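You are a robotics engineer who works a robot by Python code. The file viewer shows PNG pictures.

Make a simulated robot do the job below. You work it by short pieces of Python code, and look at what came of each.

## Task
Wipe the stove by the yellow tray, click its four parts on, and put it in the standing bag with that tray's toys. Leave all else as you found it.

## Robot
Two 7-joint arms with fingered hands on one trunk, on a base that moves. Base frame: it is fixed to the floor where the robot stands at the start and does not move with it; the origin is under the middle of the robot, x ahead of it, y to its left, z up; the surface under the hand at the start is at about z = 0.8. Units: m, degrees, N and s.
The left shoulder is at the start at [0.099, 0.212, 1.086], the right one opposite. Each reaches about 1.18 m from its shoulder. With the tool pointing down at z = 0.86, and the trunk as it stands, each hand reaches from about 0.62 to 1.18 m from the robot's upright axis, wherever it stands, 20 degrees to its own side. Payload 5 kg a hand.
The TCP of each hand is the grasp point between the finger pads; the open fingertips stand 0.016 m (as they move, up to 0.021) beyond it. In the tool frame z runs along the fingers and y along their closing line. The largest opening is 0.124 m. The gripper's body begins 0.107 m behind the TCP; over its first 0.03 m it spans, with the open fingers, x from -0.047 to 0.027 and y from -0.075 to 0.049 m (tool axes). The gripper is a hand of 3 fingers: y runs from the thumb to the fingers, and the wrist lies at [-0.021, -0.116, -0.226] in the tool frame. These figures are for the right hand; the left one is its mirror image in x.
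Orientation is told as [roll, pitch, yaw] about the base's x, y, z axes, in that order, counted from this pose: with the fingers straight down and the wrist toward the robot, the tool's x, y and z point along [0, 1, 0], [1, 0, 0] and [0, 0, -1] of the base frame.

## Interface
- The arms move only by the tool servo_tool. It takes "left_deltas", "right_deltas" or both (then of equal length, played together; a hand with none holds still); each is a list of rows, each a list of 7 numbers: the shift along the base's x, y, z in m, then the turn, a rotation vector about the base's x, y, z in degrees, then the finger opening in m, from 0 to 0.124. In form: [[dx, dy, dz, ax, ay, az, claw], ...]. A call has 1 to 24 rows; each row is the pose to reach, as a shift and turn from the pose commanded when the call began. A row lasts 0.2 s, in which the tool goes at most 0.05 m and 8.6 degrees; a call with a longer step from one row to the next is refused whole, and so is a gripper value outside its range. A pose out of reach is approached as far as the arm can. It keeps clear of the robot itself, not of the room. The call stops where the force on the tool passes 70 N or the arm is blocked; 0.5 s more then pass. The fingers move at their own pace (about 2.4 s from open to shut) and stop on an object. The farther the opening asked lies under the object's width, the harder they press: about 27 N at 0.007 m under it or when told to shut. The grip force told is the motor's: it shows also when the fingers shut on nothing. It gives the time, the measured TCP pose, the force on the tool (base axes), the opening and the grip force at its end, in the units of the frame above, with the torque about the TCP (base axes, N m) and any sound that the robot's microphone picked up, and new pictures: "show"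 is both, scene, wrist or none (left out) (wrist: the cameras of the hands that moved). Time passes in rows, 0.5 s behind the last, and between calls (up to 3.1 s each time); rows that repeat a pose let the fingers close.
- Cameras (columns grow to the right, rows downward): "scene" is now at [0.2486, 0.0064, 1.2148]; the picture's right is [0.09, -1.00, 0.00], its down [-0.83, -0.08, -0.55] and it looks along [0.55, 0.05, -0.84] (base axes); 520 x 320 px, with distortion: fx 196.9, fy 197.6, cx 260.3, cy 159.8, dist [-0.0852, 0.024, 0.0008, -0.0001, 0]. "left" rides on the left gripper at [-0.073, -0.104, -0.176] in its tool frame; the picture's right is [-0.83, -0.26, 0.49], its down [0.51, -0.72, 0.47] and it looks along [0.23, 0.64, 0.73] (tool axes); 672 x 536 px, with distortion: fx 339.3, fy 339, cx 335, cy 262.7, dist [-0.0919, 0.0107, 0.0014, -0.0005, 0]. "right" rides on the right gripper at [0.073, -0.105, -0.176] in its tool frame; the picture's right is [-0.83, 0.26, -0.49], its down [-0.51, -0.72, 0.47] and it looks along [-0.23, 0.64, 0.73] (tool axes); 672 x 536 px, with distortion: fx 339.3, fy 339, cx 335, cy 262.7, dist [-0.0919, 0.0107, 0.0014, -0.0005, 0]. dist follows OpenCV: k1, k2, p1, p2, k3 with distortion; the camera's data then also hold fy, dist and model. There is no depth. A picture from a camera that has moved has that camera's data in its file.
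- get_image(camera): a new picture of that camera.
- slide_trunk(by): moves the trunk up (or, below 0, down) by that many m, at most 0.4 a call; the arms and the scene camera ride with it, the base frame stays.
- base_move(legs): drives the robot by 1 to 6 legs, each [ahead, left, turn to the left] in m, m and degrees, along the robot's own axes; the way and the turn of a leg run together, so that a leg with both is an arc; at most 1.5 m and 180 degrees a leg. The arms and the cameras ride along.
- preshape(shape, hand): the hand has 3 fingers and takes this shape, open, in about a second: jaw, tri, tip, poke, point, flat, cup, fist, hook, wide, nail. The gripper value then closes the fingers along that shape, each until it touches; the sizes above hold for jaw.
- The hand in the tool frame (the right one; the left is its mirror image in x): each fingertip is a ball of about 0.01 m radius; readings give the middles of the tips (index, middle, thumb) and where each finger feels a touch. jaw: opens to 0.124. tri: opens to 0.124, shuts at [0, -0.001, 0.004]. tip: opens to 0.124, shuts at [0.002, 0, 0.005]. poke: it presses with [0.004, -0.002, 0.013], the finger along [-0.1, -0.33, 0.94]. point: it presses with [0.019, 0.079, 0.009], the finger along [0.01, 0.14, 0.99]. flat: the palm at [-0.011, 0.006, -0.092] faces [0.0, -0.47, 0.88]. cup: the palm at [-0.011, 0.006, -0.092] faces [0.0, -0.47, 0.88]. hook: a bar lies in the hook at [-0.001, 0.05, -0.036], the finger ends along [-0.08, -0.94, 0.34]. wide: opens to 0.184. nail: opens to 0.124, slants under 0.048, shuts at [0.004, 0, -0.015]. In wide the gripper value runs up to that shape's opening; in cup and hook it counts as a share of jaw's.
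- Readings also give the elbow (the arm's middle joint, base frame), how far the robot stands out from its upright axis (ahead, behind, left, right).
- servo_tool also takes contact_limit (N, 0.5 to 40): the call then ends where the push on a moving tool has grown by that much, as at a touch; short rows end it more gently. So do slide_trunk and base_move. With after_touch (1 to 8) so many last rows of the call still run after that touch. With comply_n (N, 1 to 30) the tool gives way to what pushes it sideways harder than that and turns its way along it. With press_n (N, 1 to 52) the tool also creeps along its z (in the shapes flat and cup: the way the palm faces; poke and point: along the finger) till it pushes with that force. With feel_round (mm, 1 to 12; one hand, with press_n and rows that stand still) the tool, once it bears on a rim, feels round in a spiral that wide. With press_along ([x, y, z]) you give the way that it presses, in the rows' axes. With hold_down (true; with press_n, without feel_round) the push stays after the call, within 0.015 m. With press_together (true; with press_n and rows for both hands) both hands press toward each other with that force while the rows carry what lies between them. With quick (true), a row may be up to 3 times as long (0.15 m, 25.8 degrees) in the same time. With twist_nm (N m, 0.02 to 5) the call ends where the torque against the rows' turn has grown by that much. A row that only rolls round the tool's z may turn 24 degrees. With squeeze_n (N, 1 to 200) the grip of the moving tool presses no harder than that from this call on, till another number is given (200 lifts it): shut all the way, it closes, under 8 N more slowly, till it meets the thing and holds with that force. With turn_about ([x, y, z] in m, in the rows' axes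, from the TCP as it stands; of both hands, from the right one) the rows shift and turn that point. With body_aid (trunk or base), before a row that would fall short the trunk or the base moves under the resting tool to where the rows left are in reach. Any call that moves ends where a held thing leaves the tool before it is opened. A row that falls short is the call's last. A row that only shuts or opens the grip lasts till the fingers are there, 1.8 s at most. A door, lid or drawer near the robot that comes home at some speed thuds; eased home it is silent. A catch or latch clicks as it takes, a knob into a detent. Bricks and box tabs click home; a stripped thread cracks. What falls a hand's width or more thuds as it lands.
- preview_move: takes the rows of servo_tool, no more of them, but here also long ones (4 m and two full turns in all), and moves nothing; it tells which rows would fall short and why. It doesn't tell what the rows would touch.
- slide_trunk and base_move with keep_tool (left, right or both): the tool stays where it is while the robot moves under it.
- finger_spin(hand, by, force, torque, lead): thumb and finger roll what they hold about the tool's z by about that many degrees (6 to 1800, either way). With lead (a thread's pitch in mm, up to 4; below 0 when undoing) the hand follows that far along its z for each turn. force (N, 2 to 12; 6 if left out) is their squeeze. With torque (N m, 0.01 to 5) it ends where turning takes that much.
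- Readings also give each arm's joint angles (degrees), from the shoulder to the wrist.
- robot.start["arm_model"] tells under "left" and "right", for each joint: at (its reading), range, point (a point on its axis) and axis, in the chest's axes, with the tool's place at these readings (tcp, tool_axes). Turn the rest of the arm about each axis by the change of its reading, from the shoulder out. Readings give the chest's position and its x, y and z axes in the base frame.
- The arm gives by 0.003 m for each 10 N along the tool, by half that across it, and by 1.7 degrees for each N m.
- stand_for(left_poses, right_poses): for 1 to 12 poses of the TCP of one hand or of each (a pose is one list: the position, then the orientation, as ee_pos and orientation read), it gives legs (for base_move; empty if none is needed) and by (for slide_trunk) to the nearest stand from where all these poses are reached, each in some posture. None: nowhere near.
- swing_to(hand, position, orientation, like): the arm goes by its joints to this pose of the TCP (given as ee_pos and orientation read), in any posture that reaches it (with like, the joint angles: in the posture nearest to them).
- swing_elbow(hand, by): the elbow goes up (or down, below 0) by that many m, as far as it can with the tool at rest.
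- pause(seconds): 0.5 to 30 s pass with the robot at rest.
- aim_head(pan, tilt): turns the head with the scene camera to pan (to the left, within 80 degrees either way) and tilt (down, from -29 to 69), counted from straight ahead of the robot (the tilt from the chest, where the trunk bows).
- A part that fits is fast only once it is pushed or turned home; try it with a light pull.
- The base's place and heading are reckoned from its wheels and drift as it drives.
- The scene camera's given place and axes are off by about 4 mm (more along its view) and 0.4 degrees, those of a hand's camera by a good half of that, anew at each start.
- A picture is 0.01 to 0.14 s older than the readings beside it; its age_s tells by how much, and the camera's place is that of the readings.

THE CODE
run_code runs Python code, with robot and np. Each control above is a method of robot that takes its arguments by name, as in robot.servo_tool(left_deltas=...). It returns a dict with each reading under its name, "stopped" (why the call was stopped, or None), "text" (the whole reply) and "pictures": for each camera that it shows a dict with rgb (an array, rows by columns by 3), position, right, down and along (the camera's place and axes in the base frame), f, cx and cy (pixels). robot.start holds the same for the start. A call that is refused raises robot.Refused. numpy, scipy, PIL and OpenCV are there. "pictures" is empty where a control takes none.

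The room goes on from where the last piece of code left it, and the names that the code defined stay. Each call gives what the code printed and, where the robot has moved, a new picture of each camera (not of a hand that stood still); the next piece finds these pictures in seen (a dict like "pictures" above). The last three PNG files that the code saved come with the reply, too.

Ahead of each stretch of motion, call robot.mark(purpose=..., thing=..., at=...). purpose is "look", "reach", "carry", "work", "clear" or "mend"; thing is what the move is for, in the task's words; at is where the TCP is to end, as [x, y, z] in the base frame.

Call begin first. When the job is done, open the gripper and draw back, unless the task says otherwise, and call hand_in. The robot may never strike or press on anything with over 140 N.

Request:
begin()

```text
The code runs in /workdir/runs/start0.
time_s: 0.0
left_ee_pos: [0.4852, 0.4852, 0.9846]
left_orientation: [-0.1, 0.0, 0.1]
left_contact_force: [0.0, 0.5, 0.3]
left_wrist_torque: [-0.04, 0.01, 0.0]
left_opening: 0.1236
left_grasp_force: 0.0
left_shape: jaw
left_fingertips: [[-0.0083, 0.0715, 0.0039], [0.0152, 0.0714, 0.0053], [-0.0001, -0.0713, 0.0018]]
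left_joint angles: [25.3, 64.3, 49.5, 135.1, 77.0, -101.0, 24.4]
left_elbow: [0.0856, 0.6545, 0.9016]
right_ee_pos: [0.7156, 0.0084, 1.0535]
right_orientation: [0.0, 0.0, 0.0]
right_contact_force: [0.2, -0.4, -1.5]
right_wrist_torque: [-0.02, -0.01, 0.0]
right_opening: 0.1235
right_grasp_force: 0.1
right_shape: jaw
right_fingertips: [[0.0081, 0.0708, 0.0037], [-0.0165, 0.0717, 0.0049], [0.0002, -0.0718, 0.0017]]
right_joint angles: [116.2, 23.3, -52.7, 112.4, 52.5, -115.2, 66.0]
right_elbow: [0.5485, -0.3769, 1.0295]
trunk travel left (down, up): [-0.275, 0.288]
robot x, y, heading: [0.0011, -0.0031, -0.0]
stands out: [0.811, 0.297, 0.743, 0.463]
chest position: [0.0827, -0.001, 1.0983]
chest axes: [[0.8074, 0.0, -0.59], [0.0, 1.0, 0.0], [0.59, 0.0, 0.8074]]
head pan, tilt: [5.2, 56.7]
at 0 s; pictures: scene, right, left
```

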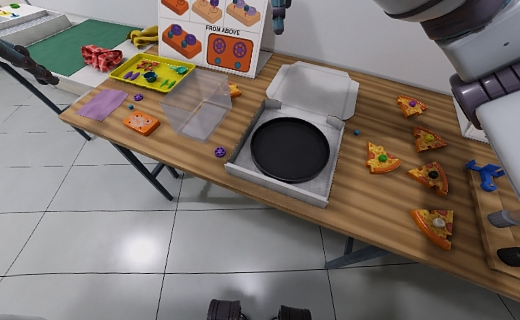

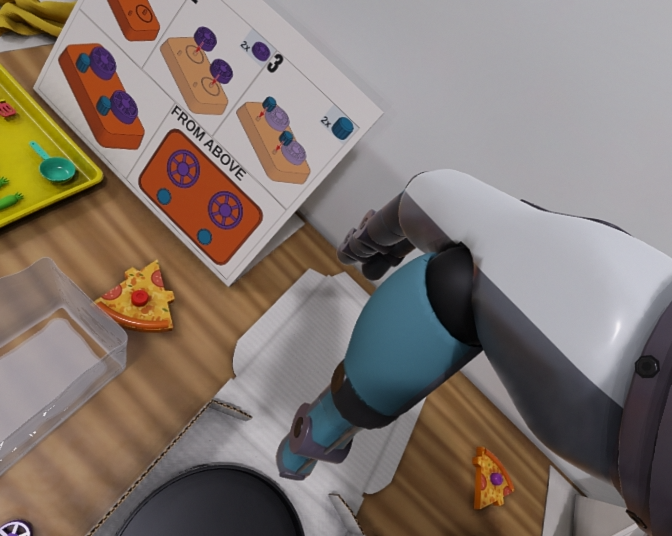

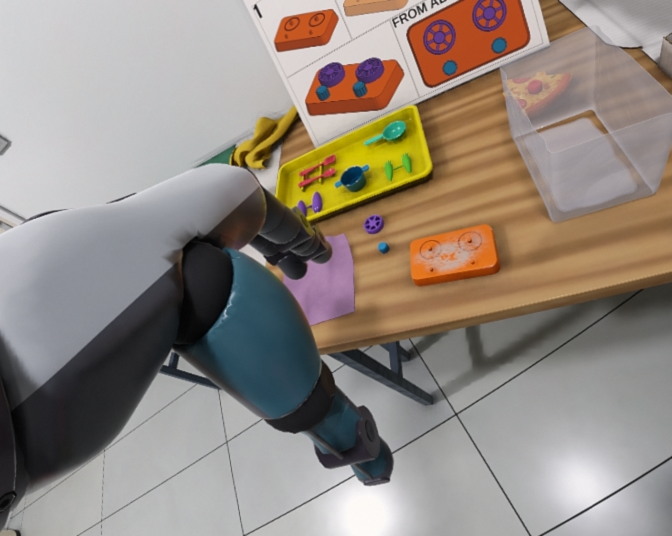

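```python
import numpy as np, cv2, json
from PIL import Image
print(robot.start.keys())
for k,v in robot.start.items():
    if k not in('pictures','text'): print(k, v)
P=robot.start['pictures']
for k,v in P.items():
    print(k,{a:b for a,b in v.items() if a!='rgb'})
def up(rgb,box=None,s=3,name='a.png'):
    if box is not None:
        x0,y0,x1,y1=box; rgb=rgb[y0:y1,x0:x1]
    im=cv2.resize(rgb,None,fx=s,fy=s,interpolation=cv2.INTER_CUBIC)
    Image.fromarray(im).save(name)
up(P['scene']['rgb'],None,3,'s.png')
up(P['left']['rgb'],(240,0,672,340),3,'l.png')
up(P['right']['rgb'],(0,0,400,360),3,'r.png')
```

```text
dict_keys(['stopped', 'text', 'time_s', 'left_ee_pos', 'left_orientation', 'left_contact_force', 'left_wrist_torque', 'left_opening', 'left_grasp_force', 'left_shape', 'left_fingertips', 'left_joint angles', 'left_elbow', 'right_ee_pos', 'right_orientation', 'right_contact_force', 'right_wrist_torque', 'right_opening', 'right_grasp_force', 'right_shape', 'right_fingertips', 'right_joint angles', 'right_elbow', 'trunk travel left (down, up)', 'robot x, y, heading', 'stands out', 'chest position', 'chest axes', 'head pan, tilt', 'pictures', 'arm_model'])
stopped None
time_s 0.0
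left_ee_pos [0.4852, 0.4852, 0.9846]
left_orientation [-0.1, 0.0, 0.1]
left_contact_force [0.0, 0.5, 0.3]
left_wrist_torque [-0.04, 0.01, 0.0]
left_opening 0.1236
left_grasp_force 0.0
left_shape jaw
left_fingertips [[-0.0083, 0.0715, 0.0039], [0.0152, 0.0714, 0.0053], [-0.0001, -0.0713, 0.0018]]
left_joint angles [25.3, 64.3, 49.5, 135.1, 77.0, -101.0, 24.4]
left_elbow [0.0856, 0.6545, 0.9016]
right_ee_pos [0.7156, 0.0084, 1.0535]
right_orientation [0.0, 0.0, 0.0]
right_contact_force [0.2, -0.4, -1.5]
right_wrist_torque [-0.02, -0.01, 0.0]
right_opening 0.1235
right_grasp_force 0.1
right_shape jaw
right_fingertips [[0.0081, 0.0708, 0.0037], [-0.0165, 0.0717, 0.0049], [0.0002, -0.0718, 0.0017]]
right_joint angles [116.2, 23.3, -52.7, 112.4, 52.5, -115.2, 66.0]
right_elbow [0.5485, -0.3769, 1.0295]
trunk travel left (down, up) [-0.275, 0.288]
robot x, y, heading [0.0011, -0.0031, -0.0]
stands out [0.811, 0.297, 0.743, 0.463]
chest position [0.0827, -0.001, 1.0983]
chest axes [[0.8074, 0.0, -0.59], [0.0, 1.0, 0.0], [0.59, 0.0, 0.8074]]
head pan, tilt [5.2, 56.7]
arm_model {'left': {'at': [25.27, 64.29, 49.46, 135.14, 76.99, -100.96, 24.44], 'range': [[-66.0, 170.0], [-23.0, 147.0], [-147.0, 147.0], [2.0, 144.0], [-164.0, 164.0], [-115.0, 115.0], [-172.0, 172.0]], 'point': [[0.02, 0.1279, 0.0], [0.02, 0.2117, 0.0], [0.0466, 0.341, -0.0563], [0.1192, 0.6546, -0.1555], [0.1423, 0.6284, -0.0139], [0.1655, 0.5065, 0.2595], [0.2181, 0.5065, 0.2435]], 'axis': [[0.0, -1.0, 0.0], [0.9043, 0.0, 0.4268], [-0.1852, -0.901, 0.3923], [0.9372, -0.282, -0.2052], [-0.0772, 0.4061, -0.9106], [-0.1205, -0.9104, -0.3958], [-0.957, 0.0005, 0.2901]], 'slides': [False, False, False, False, False, False, False], 'tcp': [0.392, 0.485, 0.1457], 'tool_axes': [[0.0004, 1.0, -0.0002], [0.8076, -0.0002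, 0.5897], [0.5897, -0.0004, -0.8076]]}, 'right': {'at': [116.16, 23.32, -52.73, 112.44, 52.51, -115.17, 65.96], 'range': [[-66.0, 170.0], [-23.0, 147.0], [-147.0, 147.0], [2.0, 144.0], [-164.0, 164.0], [-115.0, 115.0], [-172.0, 172.0]], 'point': [[0.02, -0.128, 0.0], [0.02, -0.2117, 0.0], [0.1383, -0.2686, 0.0581], [0.4149, -0.3749, 0.2182], [0.4, -0.2612, 0.3083], [0.3099, -0.013, 0.4513], [0.3626, -0.013, 0.4353]], 'axis': [[0.0, -1.0, 0.0], [0.4409, 0.0, -0.8975], [0.8242, -0.3959, 0.4049], [-0.5661, -0.5561, 0.6086], [-0.3001, 0.8266, 0.4761], [0.2647, -0.4074, 0.8741], [0.9571, 0.0, -0.2898]], 'slides': [False, False, False, False, False, False, False], 'tcp': [0.5365, 0.0083, 0.3375], 'tool_axes': [[0.0001, 1.0, 0.0], [0.8075, -0.0001, 0.5899], [0.5899, 0.0, -0.8075]]}}
scene {'position': array([0.2486, 0.0064, 1.2148]), 'right': array([ 0.09  , -0.9959,  0.    ]), 'down': array([-0.8321, -0.0752, -0.5495]), 'along': array([ 0.5472,  0.0495, -0.8355]), 'f': 196.9, 'cx': 260.3, 'cy': 159.8, 'fy': 197.6, 'dist': array([-0.0852,  0.024 ,  0.0008, -0.0001,  0.    ]), 'model': 'radial', 'age_s': 0.031}
right {'position': array([0.6102, 0.0813, 1.2294]), 'right': array([ 0.2618, -0.8304,  0.4917]), 'down': array([-0.7215, -0.5068, -0.4719]), 'along': array([ 0.6411, -0.2312, -0.7318]), 'f': 339.3, 'cx': 335.0, 'cy': 262.7, 'fy': 339.0, 'dist': array([-0.0919,  0.0107,  0.0014, -0.0005,  0.    ]), 'model': 'radial', 'age_s': 0.029}
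left {'position': array([0.3808, 0.4121, 1.1609]), 'right': array([-0.2624, -0.8302, -0.4919]), 'down': array([-0.722 ,  0.5071, -0.4708]), 'along': array([ 0.6403,  0.2316, -0.7324]), 'f': 339.3, 'cx': 335.0, 'cy': 262.7, 'fy': 339.0, 'dist': array([-0.0919,  0.0107,  0.0014, -0.0005,  0.    ]), 'model': 'radial', 'age_s': 0.043}
at 0 s; pictures: s.png, l.png, r.png
```

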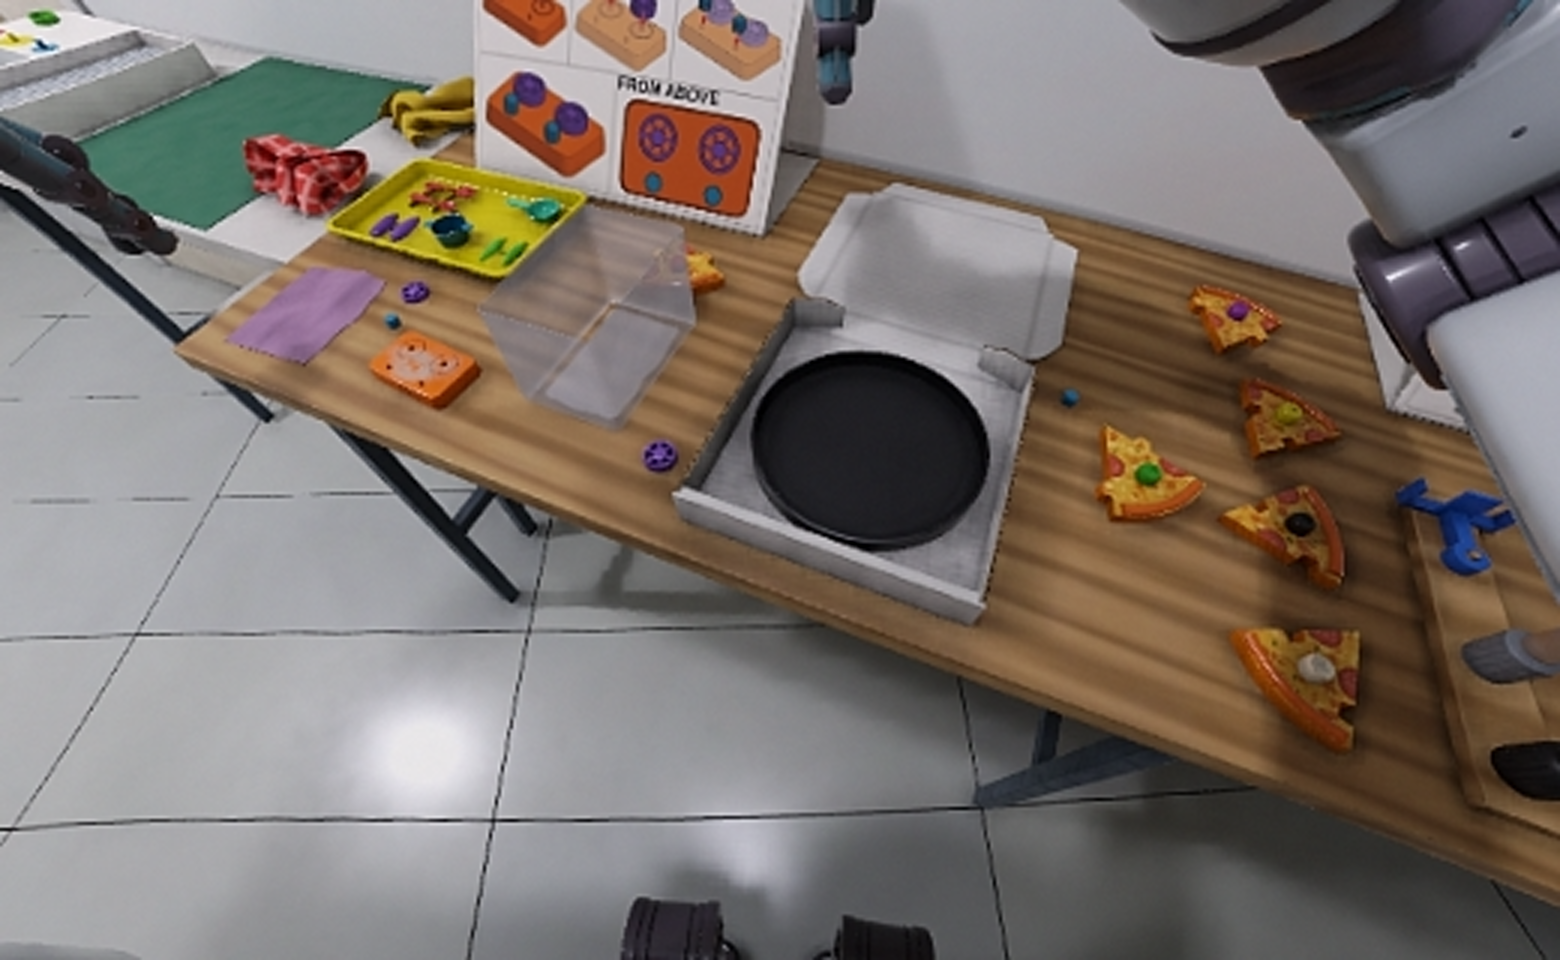

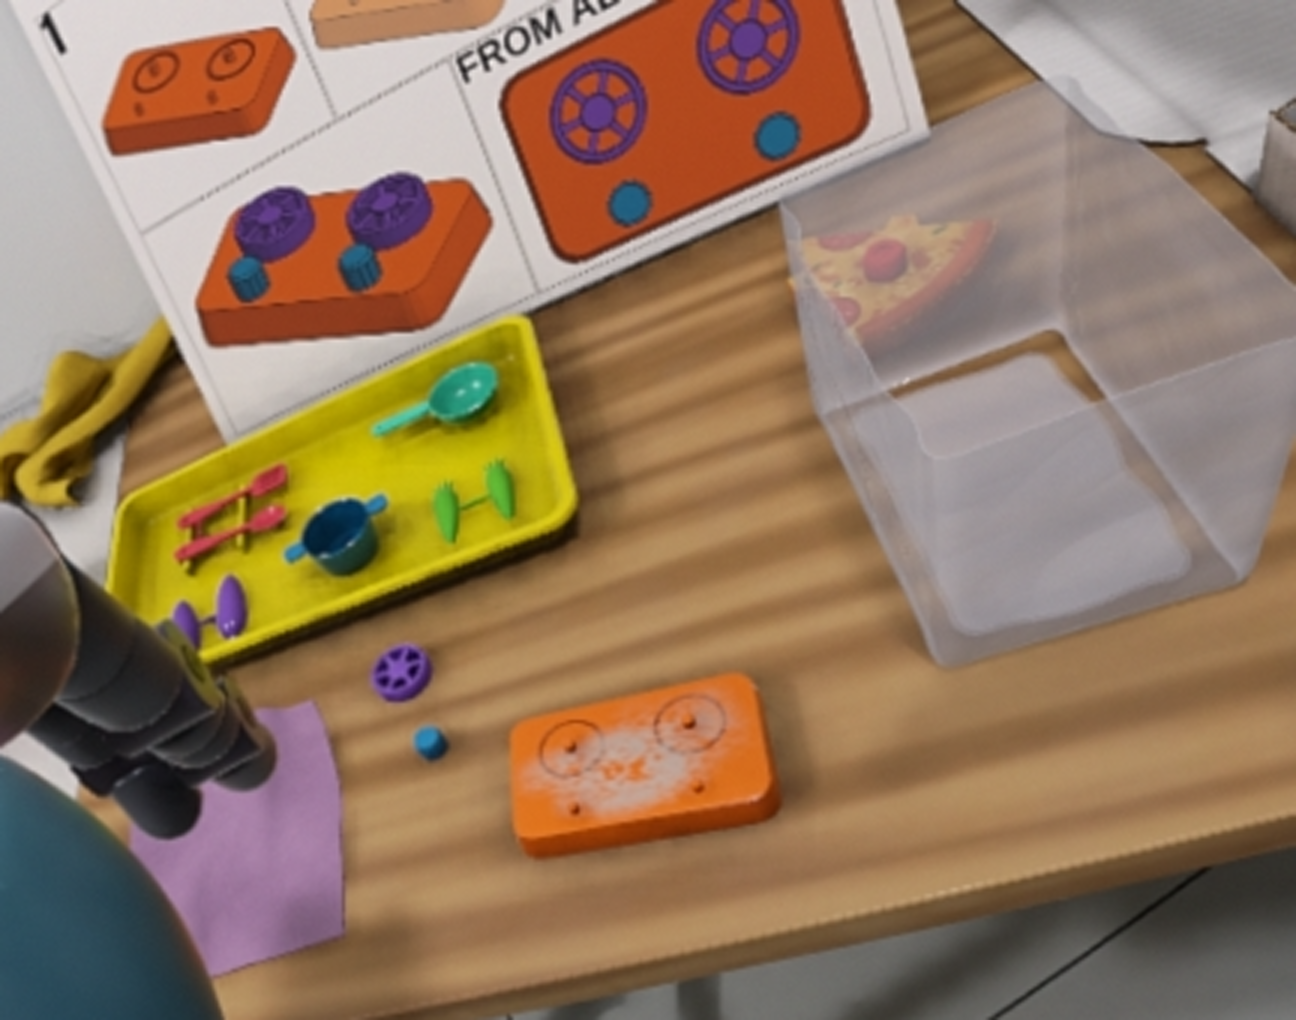

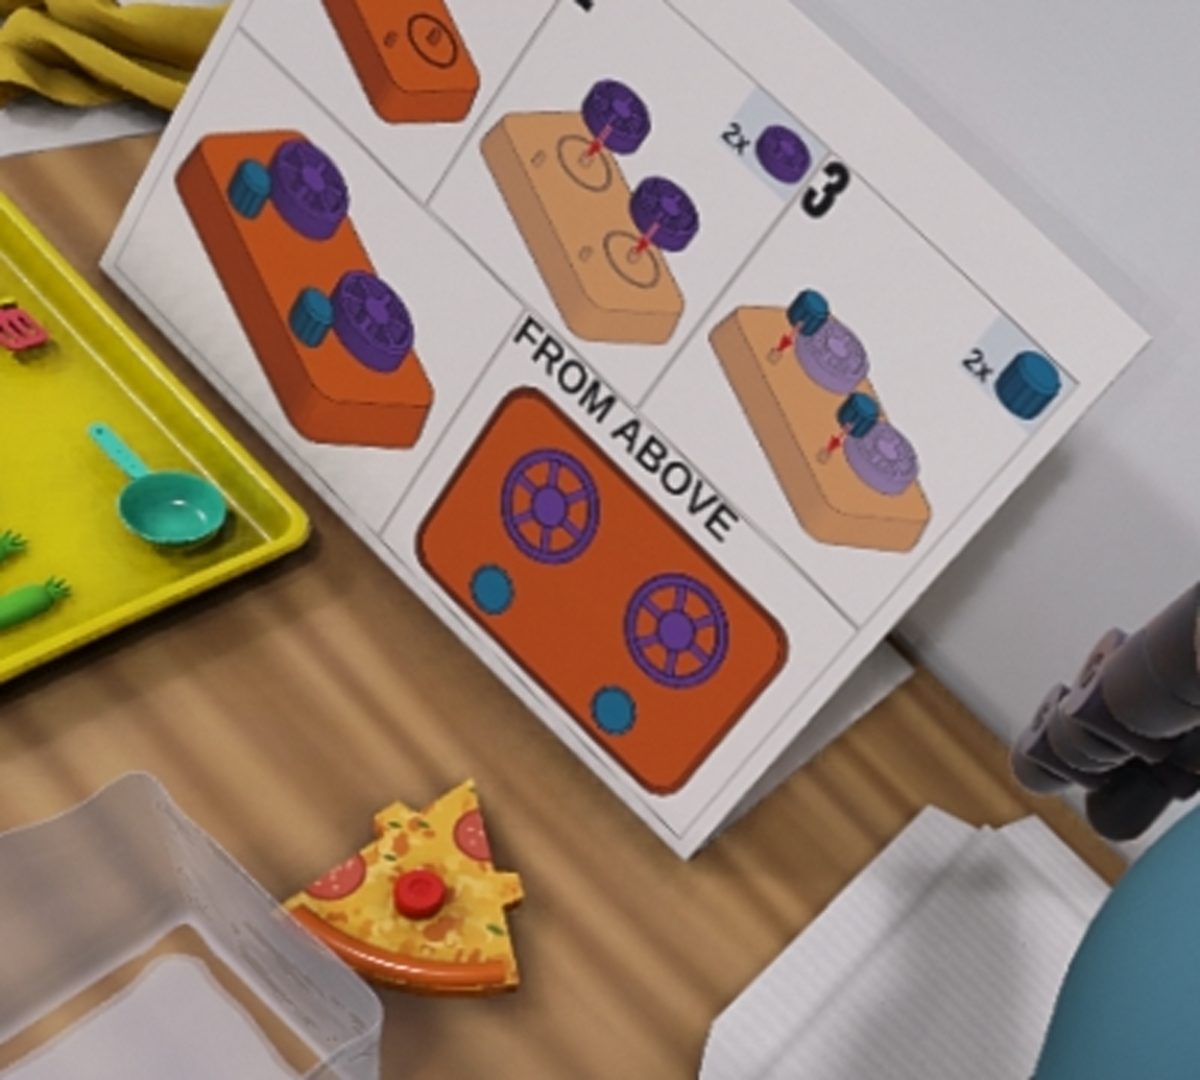

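```python
from scipy.spatial.transform import Rotation as Rot
def KD(c):
    K=np.array([[c['f'],0,c['cx']],[0,c.get('fy',c['f']),c['cy']],[0,0,1.]]); return K,np.array(c['dist'],float)
def Rc(c): return np.array([c['right'],c['down'],c['along']],float).T
def ray(c,u,v):
    K,D=KD(c)
    p=cv2.undistortPointsIter(np.array([[[u,v]]],float),K,D,None,None,(cv2.TERM_CRITERIA_COUNT|cv2.TERM_CRITERIA_EPS,100,1e-10))[0,0]
    d=Rc(c)@np.array([p[0],p[1],1.]); return np.array(c['position'],float),d/np.linalg.norm(d)
def onz(c,u,v,z):
    o,d=ray(c,u,v); return o+d*(z-o[2])/d[2]
def proj(c,X):
    X=np.atleast_2d(np.array(X,float)); K,D=KD(c)
    Y=(X-np.array(c['position']))@Rc(c)
    p,_=cv2.projectPoints(Y.reshape(-1,1,3),np.zeros(3),np.zeros(3),K,D); return p.reshape(-1,2)
def tri(obs):
    A=np.zeros((3,3));b=np.zeros(3);R=[]
    for c,u,v in obs:
        o,d=ray(c,u,v);M=np.eye(3)-np.outer(d,d);A+=M;b+=M@o;R.append((o,M))
    X=np.linalg.solve(A,b); return X,[round(float(np.linalg.norm(M@(X-o))),4) for o,M in R]
def ortho(c,x0,x1,y0,y1,z,res=0.0005,name=None,grid=0.05):
    # top view: x up, y left
    xs=np.arange(x1,x0,-res); ys=np.arange(y1,y0,-res)
    X,Y=np.meshgrid(xs,ys,indexing='ij')
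    pts=np.stack([X.ravel(),Y.ravel(),np.full(X.size,z)],1)
    K,D=KD(c); Q=(pts-np.array(c['position']))@Rc(c)
    zz=np.maximum(Q[:,2],1e-3); a=Q[:,0]/zz;b=Q[:,1]/zz;r2=a*a+b*b
    f=1+D[0]*r2+D[1]*r2*r2
    u=K[0,0]*(a*f+2*D[2]*a*b+D[3]*(r2+2*a*a))+K[0,2]; v=K[1,1]*(b*f+D[2]*(r2+2*b*b)+2*D[3]*a*b)+K[1,2]
    u[(r2>4)|(Q[:,2]<=0)]=-10
    im=cv2.remap(c['rgb'],u.reshape(X.shape).astype(np.float32),v.reshape(X.shape).astype(np.float32),cv2.INTER_CUBIC)
    im=np.ascontiguousarray(im)
    if grid:
        for x in np.arange(np.ceil(x0/grid)*grid,x1,grid):
            r=int(round((x1-x)/res)); cv2.line(im,(0,r),(12,r),(255,255,255),1); cv2.putText(im,'%.3f'%x,(14,r+4),0,0.4,(255,255,255),1)
            for y in np.arange(np.ceil(y0/grid)*grid,y1,grid):
                q=int(round((y1-y)/res)); cv2.drawMarker(im,(q,r),(255,255,255),cv2.MARKER_CROSS,5,1)
        for y in np.arange(np.ceil(y0/grid)*grid,y1,grid):
            q=int(round((y1-y)/res)); cv2.line(im,(q,0),(q,12),(255,255,255),1); cv2.putText(im,'%.3f'%y,(q-18,24),0,0.4,(255,255,255),1)
    if name: Image.fromarray(im).save(name)
    return im
S,L,Rr=P['scene'],P['left'],P['right']
np.set_printoptions(precision=4,suppress=True)
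def s3(x,y): return (S,x/3-1/3,y/3-1/3)
def l3(x,y): return (L,240+x/3-1/3,y/3-1/3)
def r3(x,y): return (Rr,x/3-1/3,y/3-1/3)
print('burner1',tri([s3(415,292),l3(402,671)]))
print('knob1',tri([s3(392,321),l3(430,743)]))
print('pan',tri([s3(544,210),l3(463,393),r3(172,508)]))
print('pizza knob',tri([l3(884,258),r3(419,893)]))
print('sheet corner',tri([s3(764,236),l3(929,136),r3(686,858)]))
print('cloth corner',tri([s3(386,282),l3(314,702)]), tri([s3(305,363),l3(344,934)]))
print('burner2',tri([s3(660,456),(Rr,15,531)]))
print('knob2',onz(*s3(1070,398),0.805))
print('bag top',tri([s3(480,310),l3(935,457)]),tri([s3(590,205),l3(781,203)]),tri([s3(683,226),l3(1057,78),r3(380,1010)]))
ortho(S,0.2,1.1,-0.6,0.9,0.8,0.001,'s.png',0.1);
ortho(L,0.45,1.05,0.1,0.85,0.8,0.0006,'l.png',0.05);
```

```text
burner1 (array([0.717 , 0.4489, 0.8102]), [0.0032, 0.0032])
knob1 (array([0.6699, 0.4524, 0.811 ]), [0.0033, 0.0033])
pan (array([0.8639, 0.347 , 0.8166]), [0.0039, 0.0026, 0.0023])
pizza knob (array([0.7666, 0.1614, 0.8193]), [0.0001, 0.0001])
sheet corner (array([0.8424, 0.0806, 0.8095]), [0.0022, 0.0023, 0.0004])
cloth corner (array([0.735 , 0.495 , 0.8067]), [0.0039, 0.0039]) (array([0.6084, 0.5214, 0.8073]), [0.0039, 0.0039])
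burner2 (array([0.5333, 0.1359, 0.8039]), [0.0013, 0.0013])
knob2 [ 0.633  -0.2296  0.805 ]
bag top (array([0.5802, 0.2728, 0.9127]), [0.0023, 0.0023]) (array([0.7282, 0.2269, 0.9097]), [0.004, 0.004]) (array([0.6962, 0.133 , 0.9138]), [0.003, 0.0025, 0.0011])
at 0 s; pictures: s.png, l.png
```

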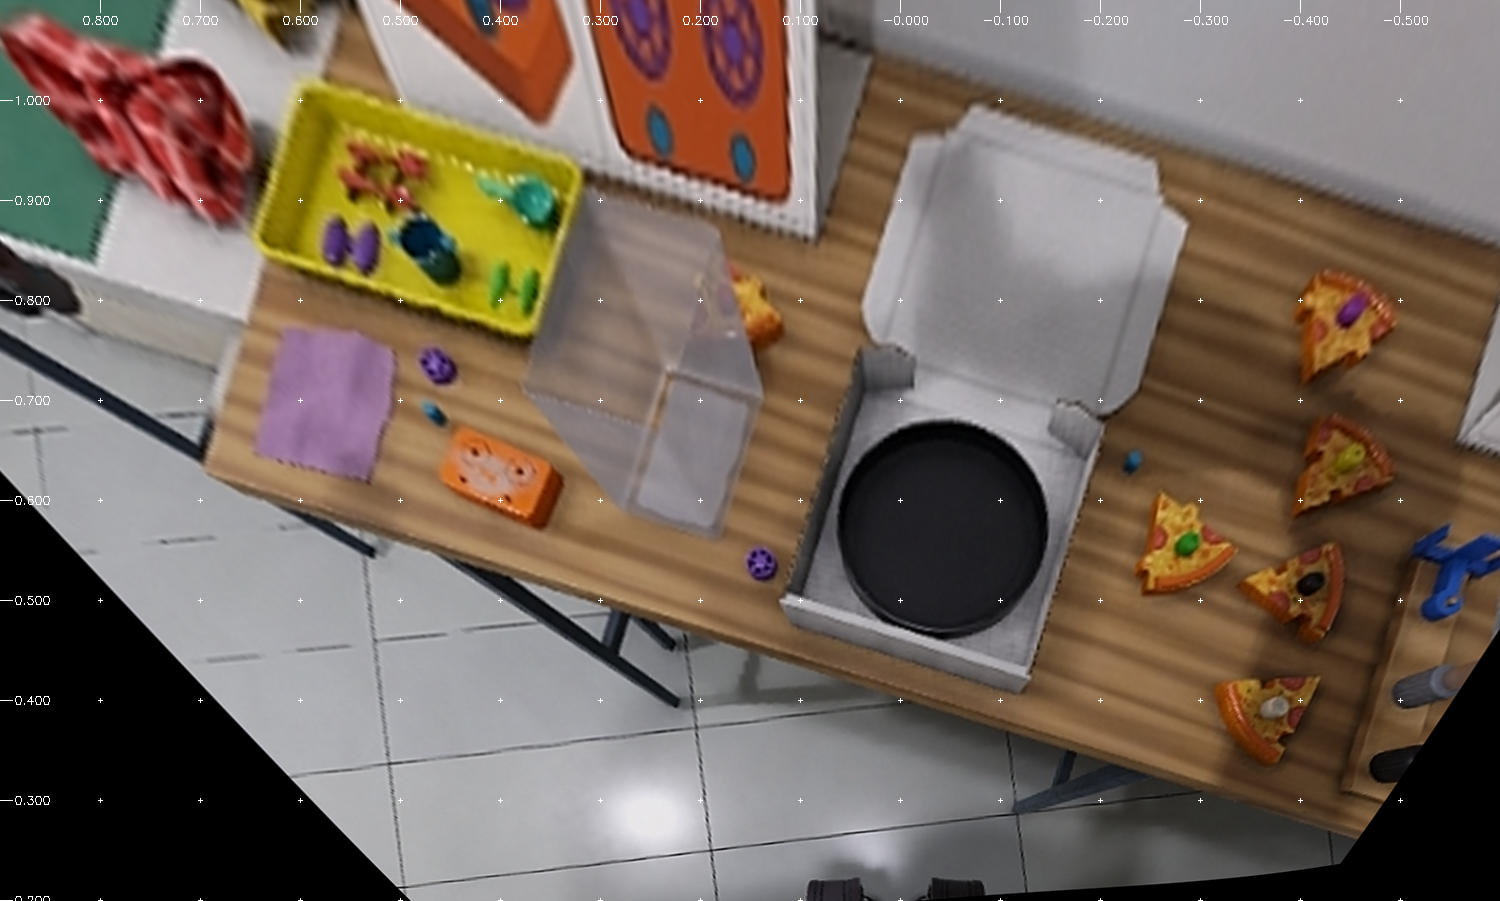

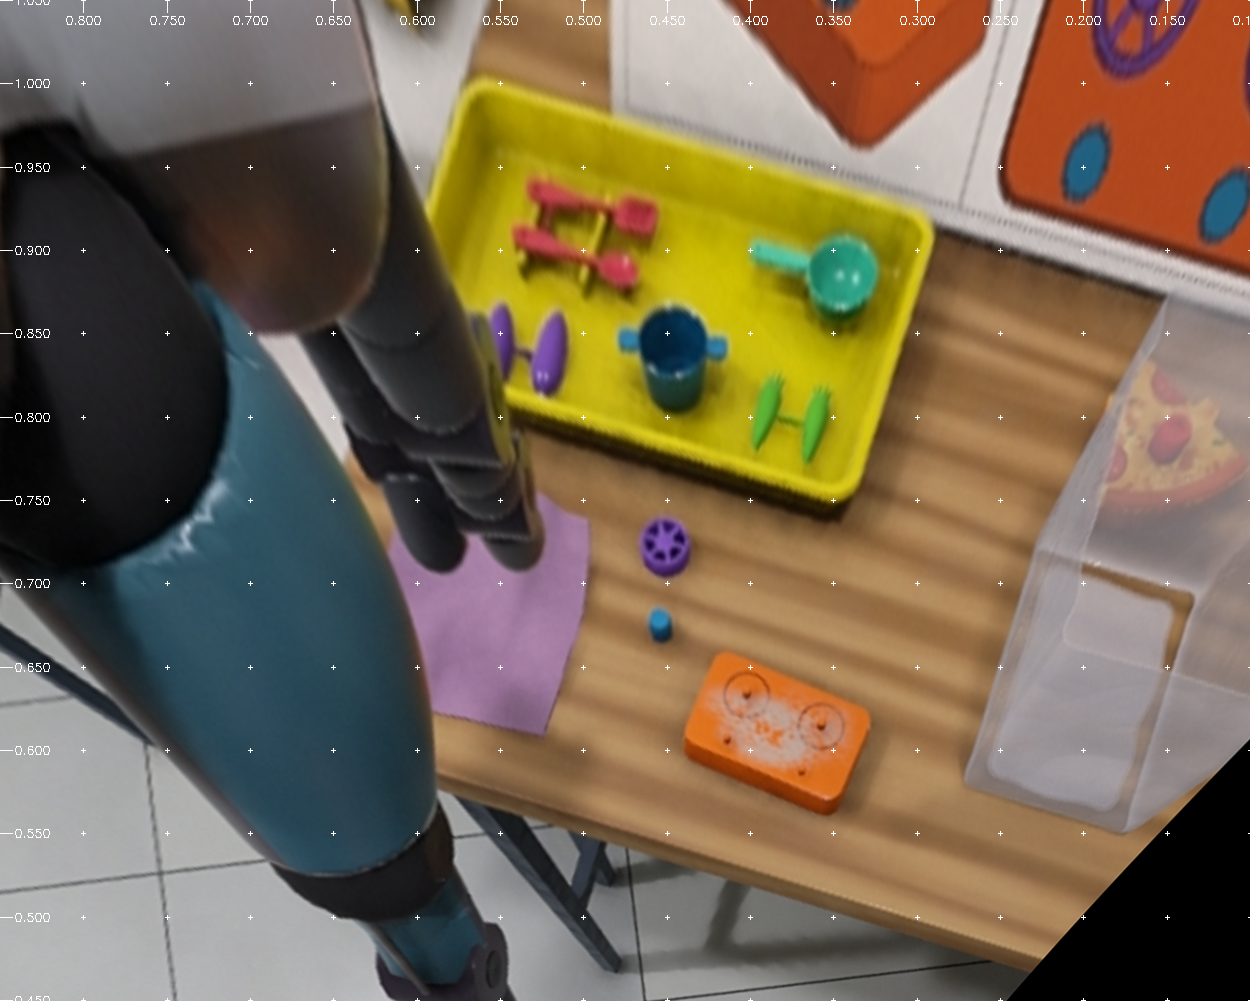

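```python
robot.mark(purpose="look", thing="stove by the yellow tray", at=[0.4852,0.4852,0.9846])
r=robot.aim_head(pan=42,tilt=42)
print(r['text'])
S2=r['pictures']['scene']
up(S2['rgb'],None,3,'s.png')
```

```text
time_s: 1.4
left_ee_pos: [0.4852, 0.4852, 0.9846]
left_orientation: [-0.1, 0.0, 0.1]
left_contact_force: [-0.4, -0.1, 0.2]
left_wrist_torque: [-0.03, 0.01, 0.01]
left_opening: 0.1236
left_grasp_force: 0.1
left_shape: jaw
left_fingertips: [[-0.0083, 0.0715, 0.0039], [0.0152, 0.0714, 0.0053], [-0.0001, -0.0713, 0.0018]]
left_joint angles: [25.3, 64.3, 49.5, 135.1, 77.0, -101.0, 24.4]
left_elbow: [0.0856, 0.6545, 0.9016]
right_ee_pos: [0.7156, 0.0083, 1.0535]
right_orientation: [0.0, 0.0, 0.0]
right_contact_force: [-0.1, 0.0, -0.8]
right_wrist_torque: [0.01, 0.02, -0.02]
right_opening: 0.1238
right_grasp_force: 0.0
right_shape: jaw
right_fingertips: [[0.0081, 0.0708, 0.0037], [-0.0165, 0.0717, 0.0049], [0.0002, -0.0718, 0.0017]]
right_joint angles: [116.2, 23.3, -52.7, 112.4, 52.5, -115.2, 66.0]
right_elbow: [0.5485, -0.3769, 1.0295]
trunk travel left (down, up): [-0.275, 0.288]
robot x, y, heading: [0.0011, -0.0031, -0.0]
stands out: [0.811, 0.297, 0.743, 0.463]
chest position: [0.0827, -0.001, 1.0983]
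chest axes: [[0.8074, 0.0, -0.59], [0.0, 1.0, 0.0], [0.59, 0.0, 0.8074]]
head pan, tilt: [42.0, 42.1]
at 1 s; pictures: scene, s.png
```

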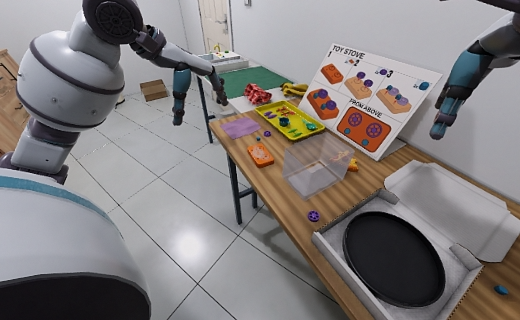

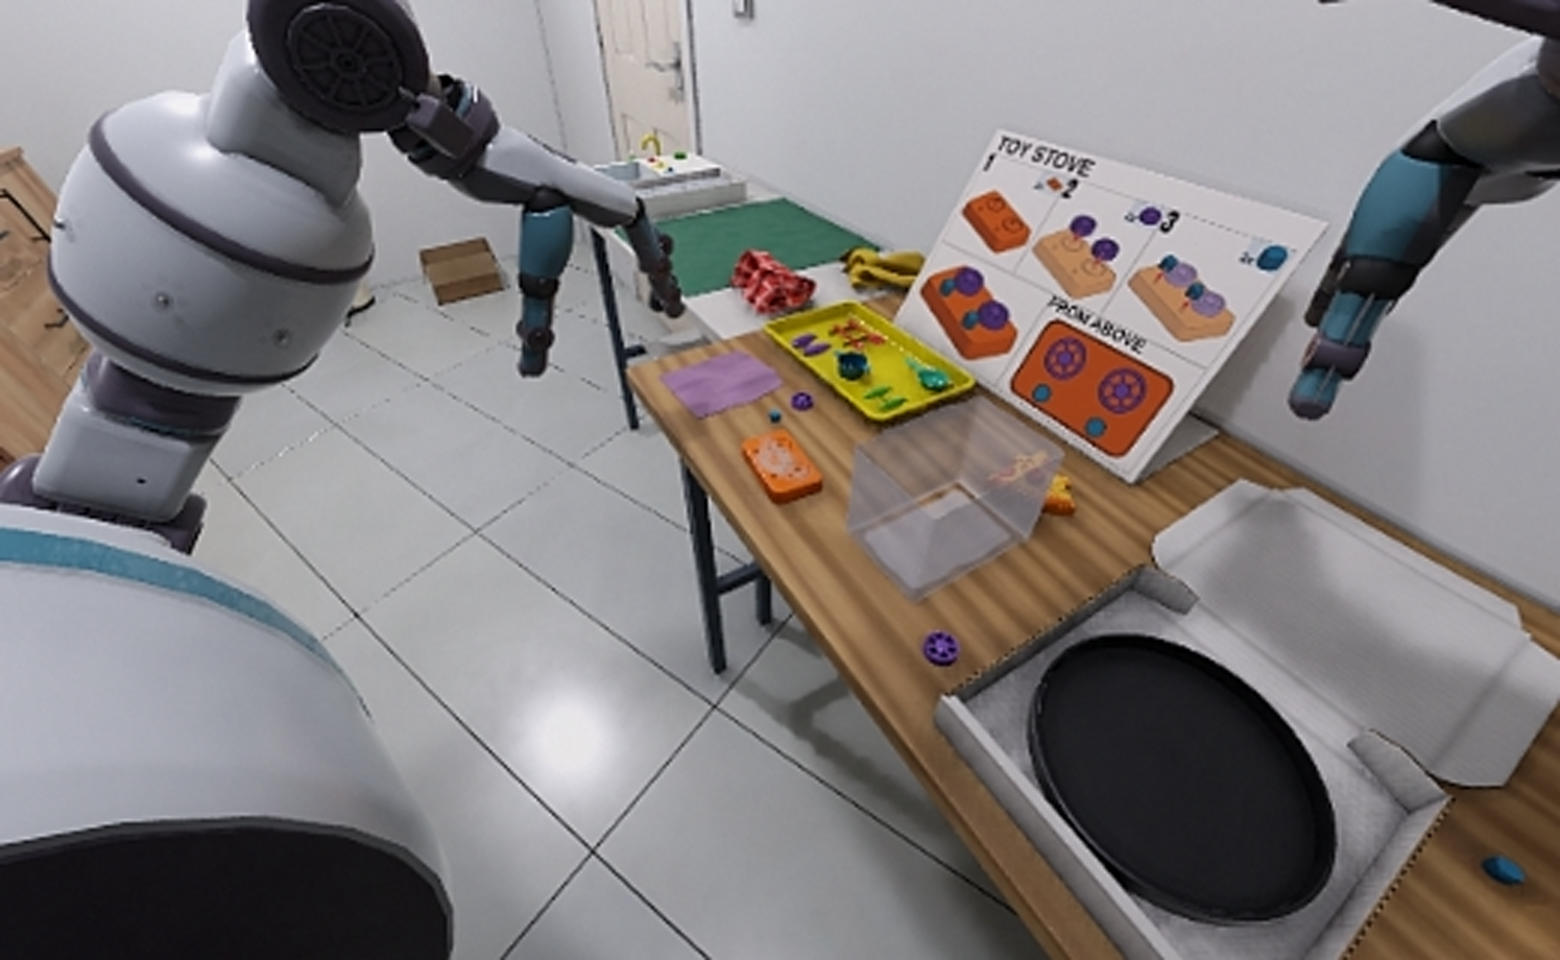

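```python
AM=robot.start['arm_model']
R0=np.array([[0,1,0],[1,0,0],[0,0,-1.]]).T
def Rori(o): return Rot.from_euler('xyz',o,degrees=True).as_matrix()@R0
def oriR(R): return Rot.from_matrix(R@R0.T).as_euler('xyz',degrees=True)
def Rz(a): return Rot.from_euler('z',a,degrees=True).as_matrix()
def Rx(a): return Rot.from_euler('x',a,degrees=True).as_matrix()
def Ry(a): return Rot.from_euler('y',a,degrees=True).as_matrix()
def fk(h,q,cp,cA):
    m=AM[h]; R=np.eye(3); t=np.zeros(3); pts=[]
    for i in range(7):
        p=np.array(m['point'][i]); a=np.array(m['axis'][i]); a/=np.linalg.norm(a)
        pts.append(R@p+t)
        Ri=Rot.from_rotvec(a*np.radians(q[i]-m['at'][i])).as_matrix()
        t=R@(p-Ri@p)+t; R=R@Ri
    C=np.array(cA).T
    tcp=C@(R@np.array(m['tcp'])+t)+cp; TR=C@R@np.array(m['tool_axes']).T
    return tcp,TR,[C@p+cp for p in pts]
st=r
for h in('left','right'):
    tcp,TR,pts=fk(h,st[h+'_joint angles'],np.array(st['chest position']),st['chest axes'])
    print(h,tcp,oriR(TR),pts[1],pts[3],pts[5])
TH=-17.4
def T2B(u,v,z): return Rz(TH)@np.array([u,v,0])+[0,0,z]
def pose(p,R): return [float(x) for x in p]+[float(x) for x in oriR(R)]
Lp=[pose(T2B(.48,.74,.81),Rz(TH-45)@R0),pose(T2B(.46,.55,.83),Rz(TH-70)@R0),pose(T2B(.548,.643,.81),Rz(TH-45)@R0),pose(T2B(.74,.76,.82),Rz(TH)@R0),pose(T2B(.55,.38,.84),Rz(TH)@R0),pose(T2B(.55,.38,.97),Rz(TH)@R0)]
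Rp=[pose(T2B(.45,.55,.81),Rz(-23)@Ry(-50)@Rz(90)@R0),pose(T2B(.468,.289,.81),Rz(TH+45)@R0),pose(T2B(.673,-.03,.81),Rz(TH+40)@R0),pose(T2B(.45,.53,.83),Rz(TH+70)@R0),pose(T2B(.55,.38,.84),Rz(TH)@R0)]
print(Rp[0], (Rz(-23)@Ry(-50)@Rz(90)@R0))
print(robot.stand_for(left_poses=Lp,right_poses=Rp))
pv=robot.preview_move(left_deltas=[[0.2,0.07,-0.17,0,0,-60,0.06]])
print(pv)
```

```text
left [0.4851 0.4844 0.9851] [-0.0039  0.0063  0.0034] [0.0988 0.2107 1.0865] [0.0873 0.6536 0.9025] [0.3693 0.5058 1.2106]
right [0.7152 0.0073 1.0549] [ 0.0347 -0.0176 -0.0773] [ 0.0988 -0.2127  1.0865] [ 0.5465 -0.3758  1.03  ] [ 0.5993 -0.014   1.2804]
[0.5938805835731723, 0.3902638241687133, 0.81, -50.00000000000001, 0.0, 66.99999999999999] [[-0.5917  0.3907  0.7051]
 [ 0.2512  0.9205 -0.2993]
 [-0.766   0.     -0.6428]]
{'stopped': None, 'text': 'legs: [[0.075, 0.0, 0.0]]\nby: 0.0', 'legs': [[0.075, 0.0, 0.0]], 'by': 0.0, 'pictures': {}}
{'stopped': None, 'text': 'every row is in reach\nleft fingertips at the last pose, as now bent (base frame): [[0.713, 0.489, 0.81], [0.735, 0.502, 0.809], [0.649, 0.617, 0.812]]', 'every row is in reach': '', 'left fingertips at the last pose, as now bent (base frame)': [[0.713, 0.489, 0.81], [0.735, 0.502, 0.809], [0.649, 0.617, 0.812]], 'pictures': {}}
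at 1 s; pictures: scene
```

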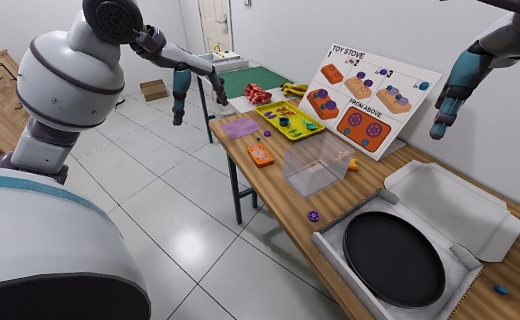

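```python
from scipy.optimize import least_squares
def ik(h,p,R,cp,cA,q0,ez=None):
    rg=np.array(AM[h]['range'])
    def f(q):
        t,TR,pts=fk(h,q,cp,cA)
        e=list((t-p)*10)+list(Rot.from_matrix(TR@R.T).as_rotvec()*3)
        e+= [0 if ez is None else (pts[3][2]-ez)*1.0]
        e+= list((q-q0)*1e-4)
        return np.array(e)
    s=least_squares(f,np.clip(q0,rg[:,0]+.1,rg[:,1]-.1),bounds=(rg[:,0],rg[:,1]),x_scale=30)
    t,TR,pts=fk(h,s.x,cp,cA)
    return s.x,np.linalg.norm(t-p),np.degrees(np.linalg.norm(Rot.from_matrix(TR@R.T).as_rotvec())),pts
cp0=np.array([0.0816,0.002,1.0983]);cA0=st['chest axes']
def evalstand(u,v,dz=0,ez=1.0):
    B=T2B(u,v,0)
    for h,PP,q0 in(('left',Lp,[60,50,-10,110,70,-90,40]),('right',Rp,[60,50,-10,110,70,-90,40])):
        for ps in PP:
            p=Rz(-TH)@(np.array(ps[:3])-B);R=Rz(-TH)@Rori(ps[3:])
            q,e,a,pts=ik(h,p,R,cp0+[0,0,dz],cA0,np.array(q0,float),ez)
            print(h,p.round(2),q.round(0),round(e,3),round(a,1),'elb',pts[3].round(2))
evalstand(-0.25,0.45)
print()
evalstand(-0.25,0.45,0.12,1.08)
```

```text
left [0.73 0.29 0.81] [ 99.  66. -62. 109.  84. -59.  -6.] 0.0 0.0 elb [0.3  0.64 1.  ]
left [0.71 0.1  0.83] [109.  50. -72. 109.  91. -62. -15.] 0.0 0.0 elb [0.42 0.56 1.  ]
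left [0.8  0.19 0.81] [108.  54. -72. 101.  80. -58.   0.] 0.0 0.0 elb [0.4  0.58 1.  ]
left [0.99 0.31 0.82] [111.  41. -69.  72.  58. -65.  31.] 0.0 0.0 elb [0.47 0.5  1.  ]
left [ 0.8  -0.07  0.84] [114.  23. -78. 101.  45. -89.  73.] 0.0 0.0 elb [0.54 0.37 1.  ]
left [ 0.8  -0.07  0.97] [ 113.   17.  -60.   99.   44. -104.   63.] 0.0 0.0 elb [0.56 0.33 1.  ]
right [0.7  0.1  0.81] [115.  33. -94. 124.  22. -57.   8.] 0.0 0.0 elb [ 0.51 -0.44  1.  ]
right [ 0.72 -0.16  0.81] [106.  58. -72. 115.  74. -59.  11.] 0.0 0.0 elb [ 0.37 -0.6   1.  ]
right [ 0.92 -0.48  0.81] [107.  52. -61.  60.  96. -66. -40.] 0.0 0.0 elb [ 0.41 -0.57  1.  ]
right [0.7  0.08 0.83] [113.  33. -78. 106.  80. -61.   2.] 0.0 0.0 elb [ 0.51 -0.44  1.  ]
right [ 0.8  -0.07  0.84] [112.  39. -75. 108.  48. -84.  66.] 0.0 0.0 elb [ 0.48 -0.48  1.  ]

left [0.73 0.29 0.81] [ 90.  65. -65. 105.  79. -49.  -9.] 0.0 0.0 elb [0.3  0.63 1.08]
left [0.71 0.1  0.83] [103.  50. -78. 106.  85. -53. -19.] 0.0 0.0 elb [0.41 0.56 1.08]
left [0.8  0.19 0.81] [101.  52. -77.  98.  75. -49.  -1.] 0.0 0.0 elb [0.39 0.57 1.08]
left [0.99 0.31 0.82] [106.  40. -74.  68.  55. -54.  33.] 0.0 0.0 elb [0.46 0.5  1.08]
left [ 0.8  -0.07  0.84] [110.  23. -86.  98.  39. -80.  78.] 0.0 0.0 elb [0.53 0.37 1.08]
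left [ 0.8  -0.07  0.97] [109.  21. -70. 101.  40. -94.  68.] 0.0 0.0 elb [0.54 0.35 1.08]
right [0.7  0.1  0.81] [ 110.   31. -104.  118.    7.  -51.   18.] 0.0 0.0 elb [ 0.51 -0.43  1.08]
right [ 0.72 -0.16  0.81] [ 99.  57. -77. 111.  66. -49.  11.] 0.0 0.0 elb [ 0.36 -0.59  1.08]
right [ 0.92 -0.48  0.81] [101.  50. -65.  55. 100. -58. -46.] 0.0 0.0 elb [ 0.41 -0.55  1.08]
right [0.7  0.08 0.83] [108.  33. -86. 104.  74. -51.   0.] 0.0 0.0 elb [ 0.5  -0.44  1.08]
right [ 0.8  -0.07  0.84] [107.  39. -83. 106.  40. -75.  71.] 0.0 0.0 elb [ 0.47 -0.48  1.08]
at 1 s; pictures: none, as the robot has not moved
```

```python
robot.mark(purpose="reach", thing="stove and cloth", at=[0.54,0.82,0.985])
r=robot.base_move(legs=[[-0.147,0.49,-17.4]])
print(r['text'])
r=robot.aim_head(pan=8,tilt=46)
st=r
S3=r['pictures']['scene']
def grab(c):
    g=robot.get_image(camera=c)
    return g['pictures'][c] if 'pictures' in g else g
L3=grab('left');R3=grab('right')
up(S3['rgb'],None,3,'s.png')
```

```text
time_s: 6.2
left_ee_pos: [0.5291, 0.8217, 0.9844]
left_orientation: [-0.2, 0.1, -16.9]
left_contact_force: [-0.1, -0.5, 0.4]
left_wrist_torque: [0.0, -0.01, 0.01]
left_opening: 0.1236
left_grasp_force: 0.1
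left_shape: jaw
left_fingertips: [[-0.0083, 0.0715, 0.0039], [0.0152, 0.0714, 0.0053], [-0.0001, -0.0713, 0.0018]]
left_joint angles: [25.3, 64.3, 49.5, 135.1, 77.0, -101.0, 24.4]
left_elbow: [0.1972, 1.1013, 0.903]
right_ee_pos: [0.609, 0.2977, 1.0538]
right_orientation: [-0.1, 0.1, -17.1]
right_contact_force: [-0.1, 0.3, 0.4]
right_wrist_torque: [-0.01, -0.02, -0.02]
right_opening: 0.1238
right_grasp_force: 0.2
right_shape: jaw
right_fingertips: [[0.0081, 0.0708, 0.0037], [-0.0165, 0.0717, 0.0049], [0.0002, -0.0718, 0.0017]]
right_joint angles: [116.2, 23.3, -52.7, 112.4, 52.5, -115.2, 66.0]
right_elbow: [0.3368, -0.0186, 1.0285]
trunk travel left (down, up): [-0.275, 0.288]
robot x, y, heading: [-0.0755, 0.498, -17.0]
stands out: [0.811, 0.297, 0.743, 0.463]
chest position: [0.0035, 0.4736, 1.0978]
chest axes: [[0.7722, -0.2355, -0.5901], [0.2914, 0.9566, -0.0004], [0.5646, -0.1717, 0.8073]]
head pan, tilt: [42.0, 42.1]
at 8 s; pictures: scene, right, left, s.png
```

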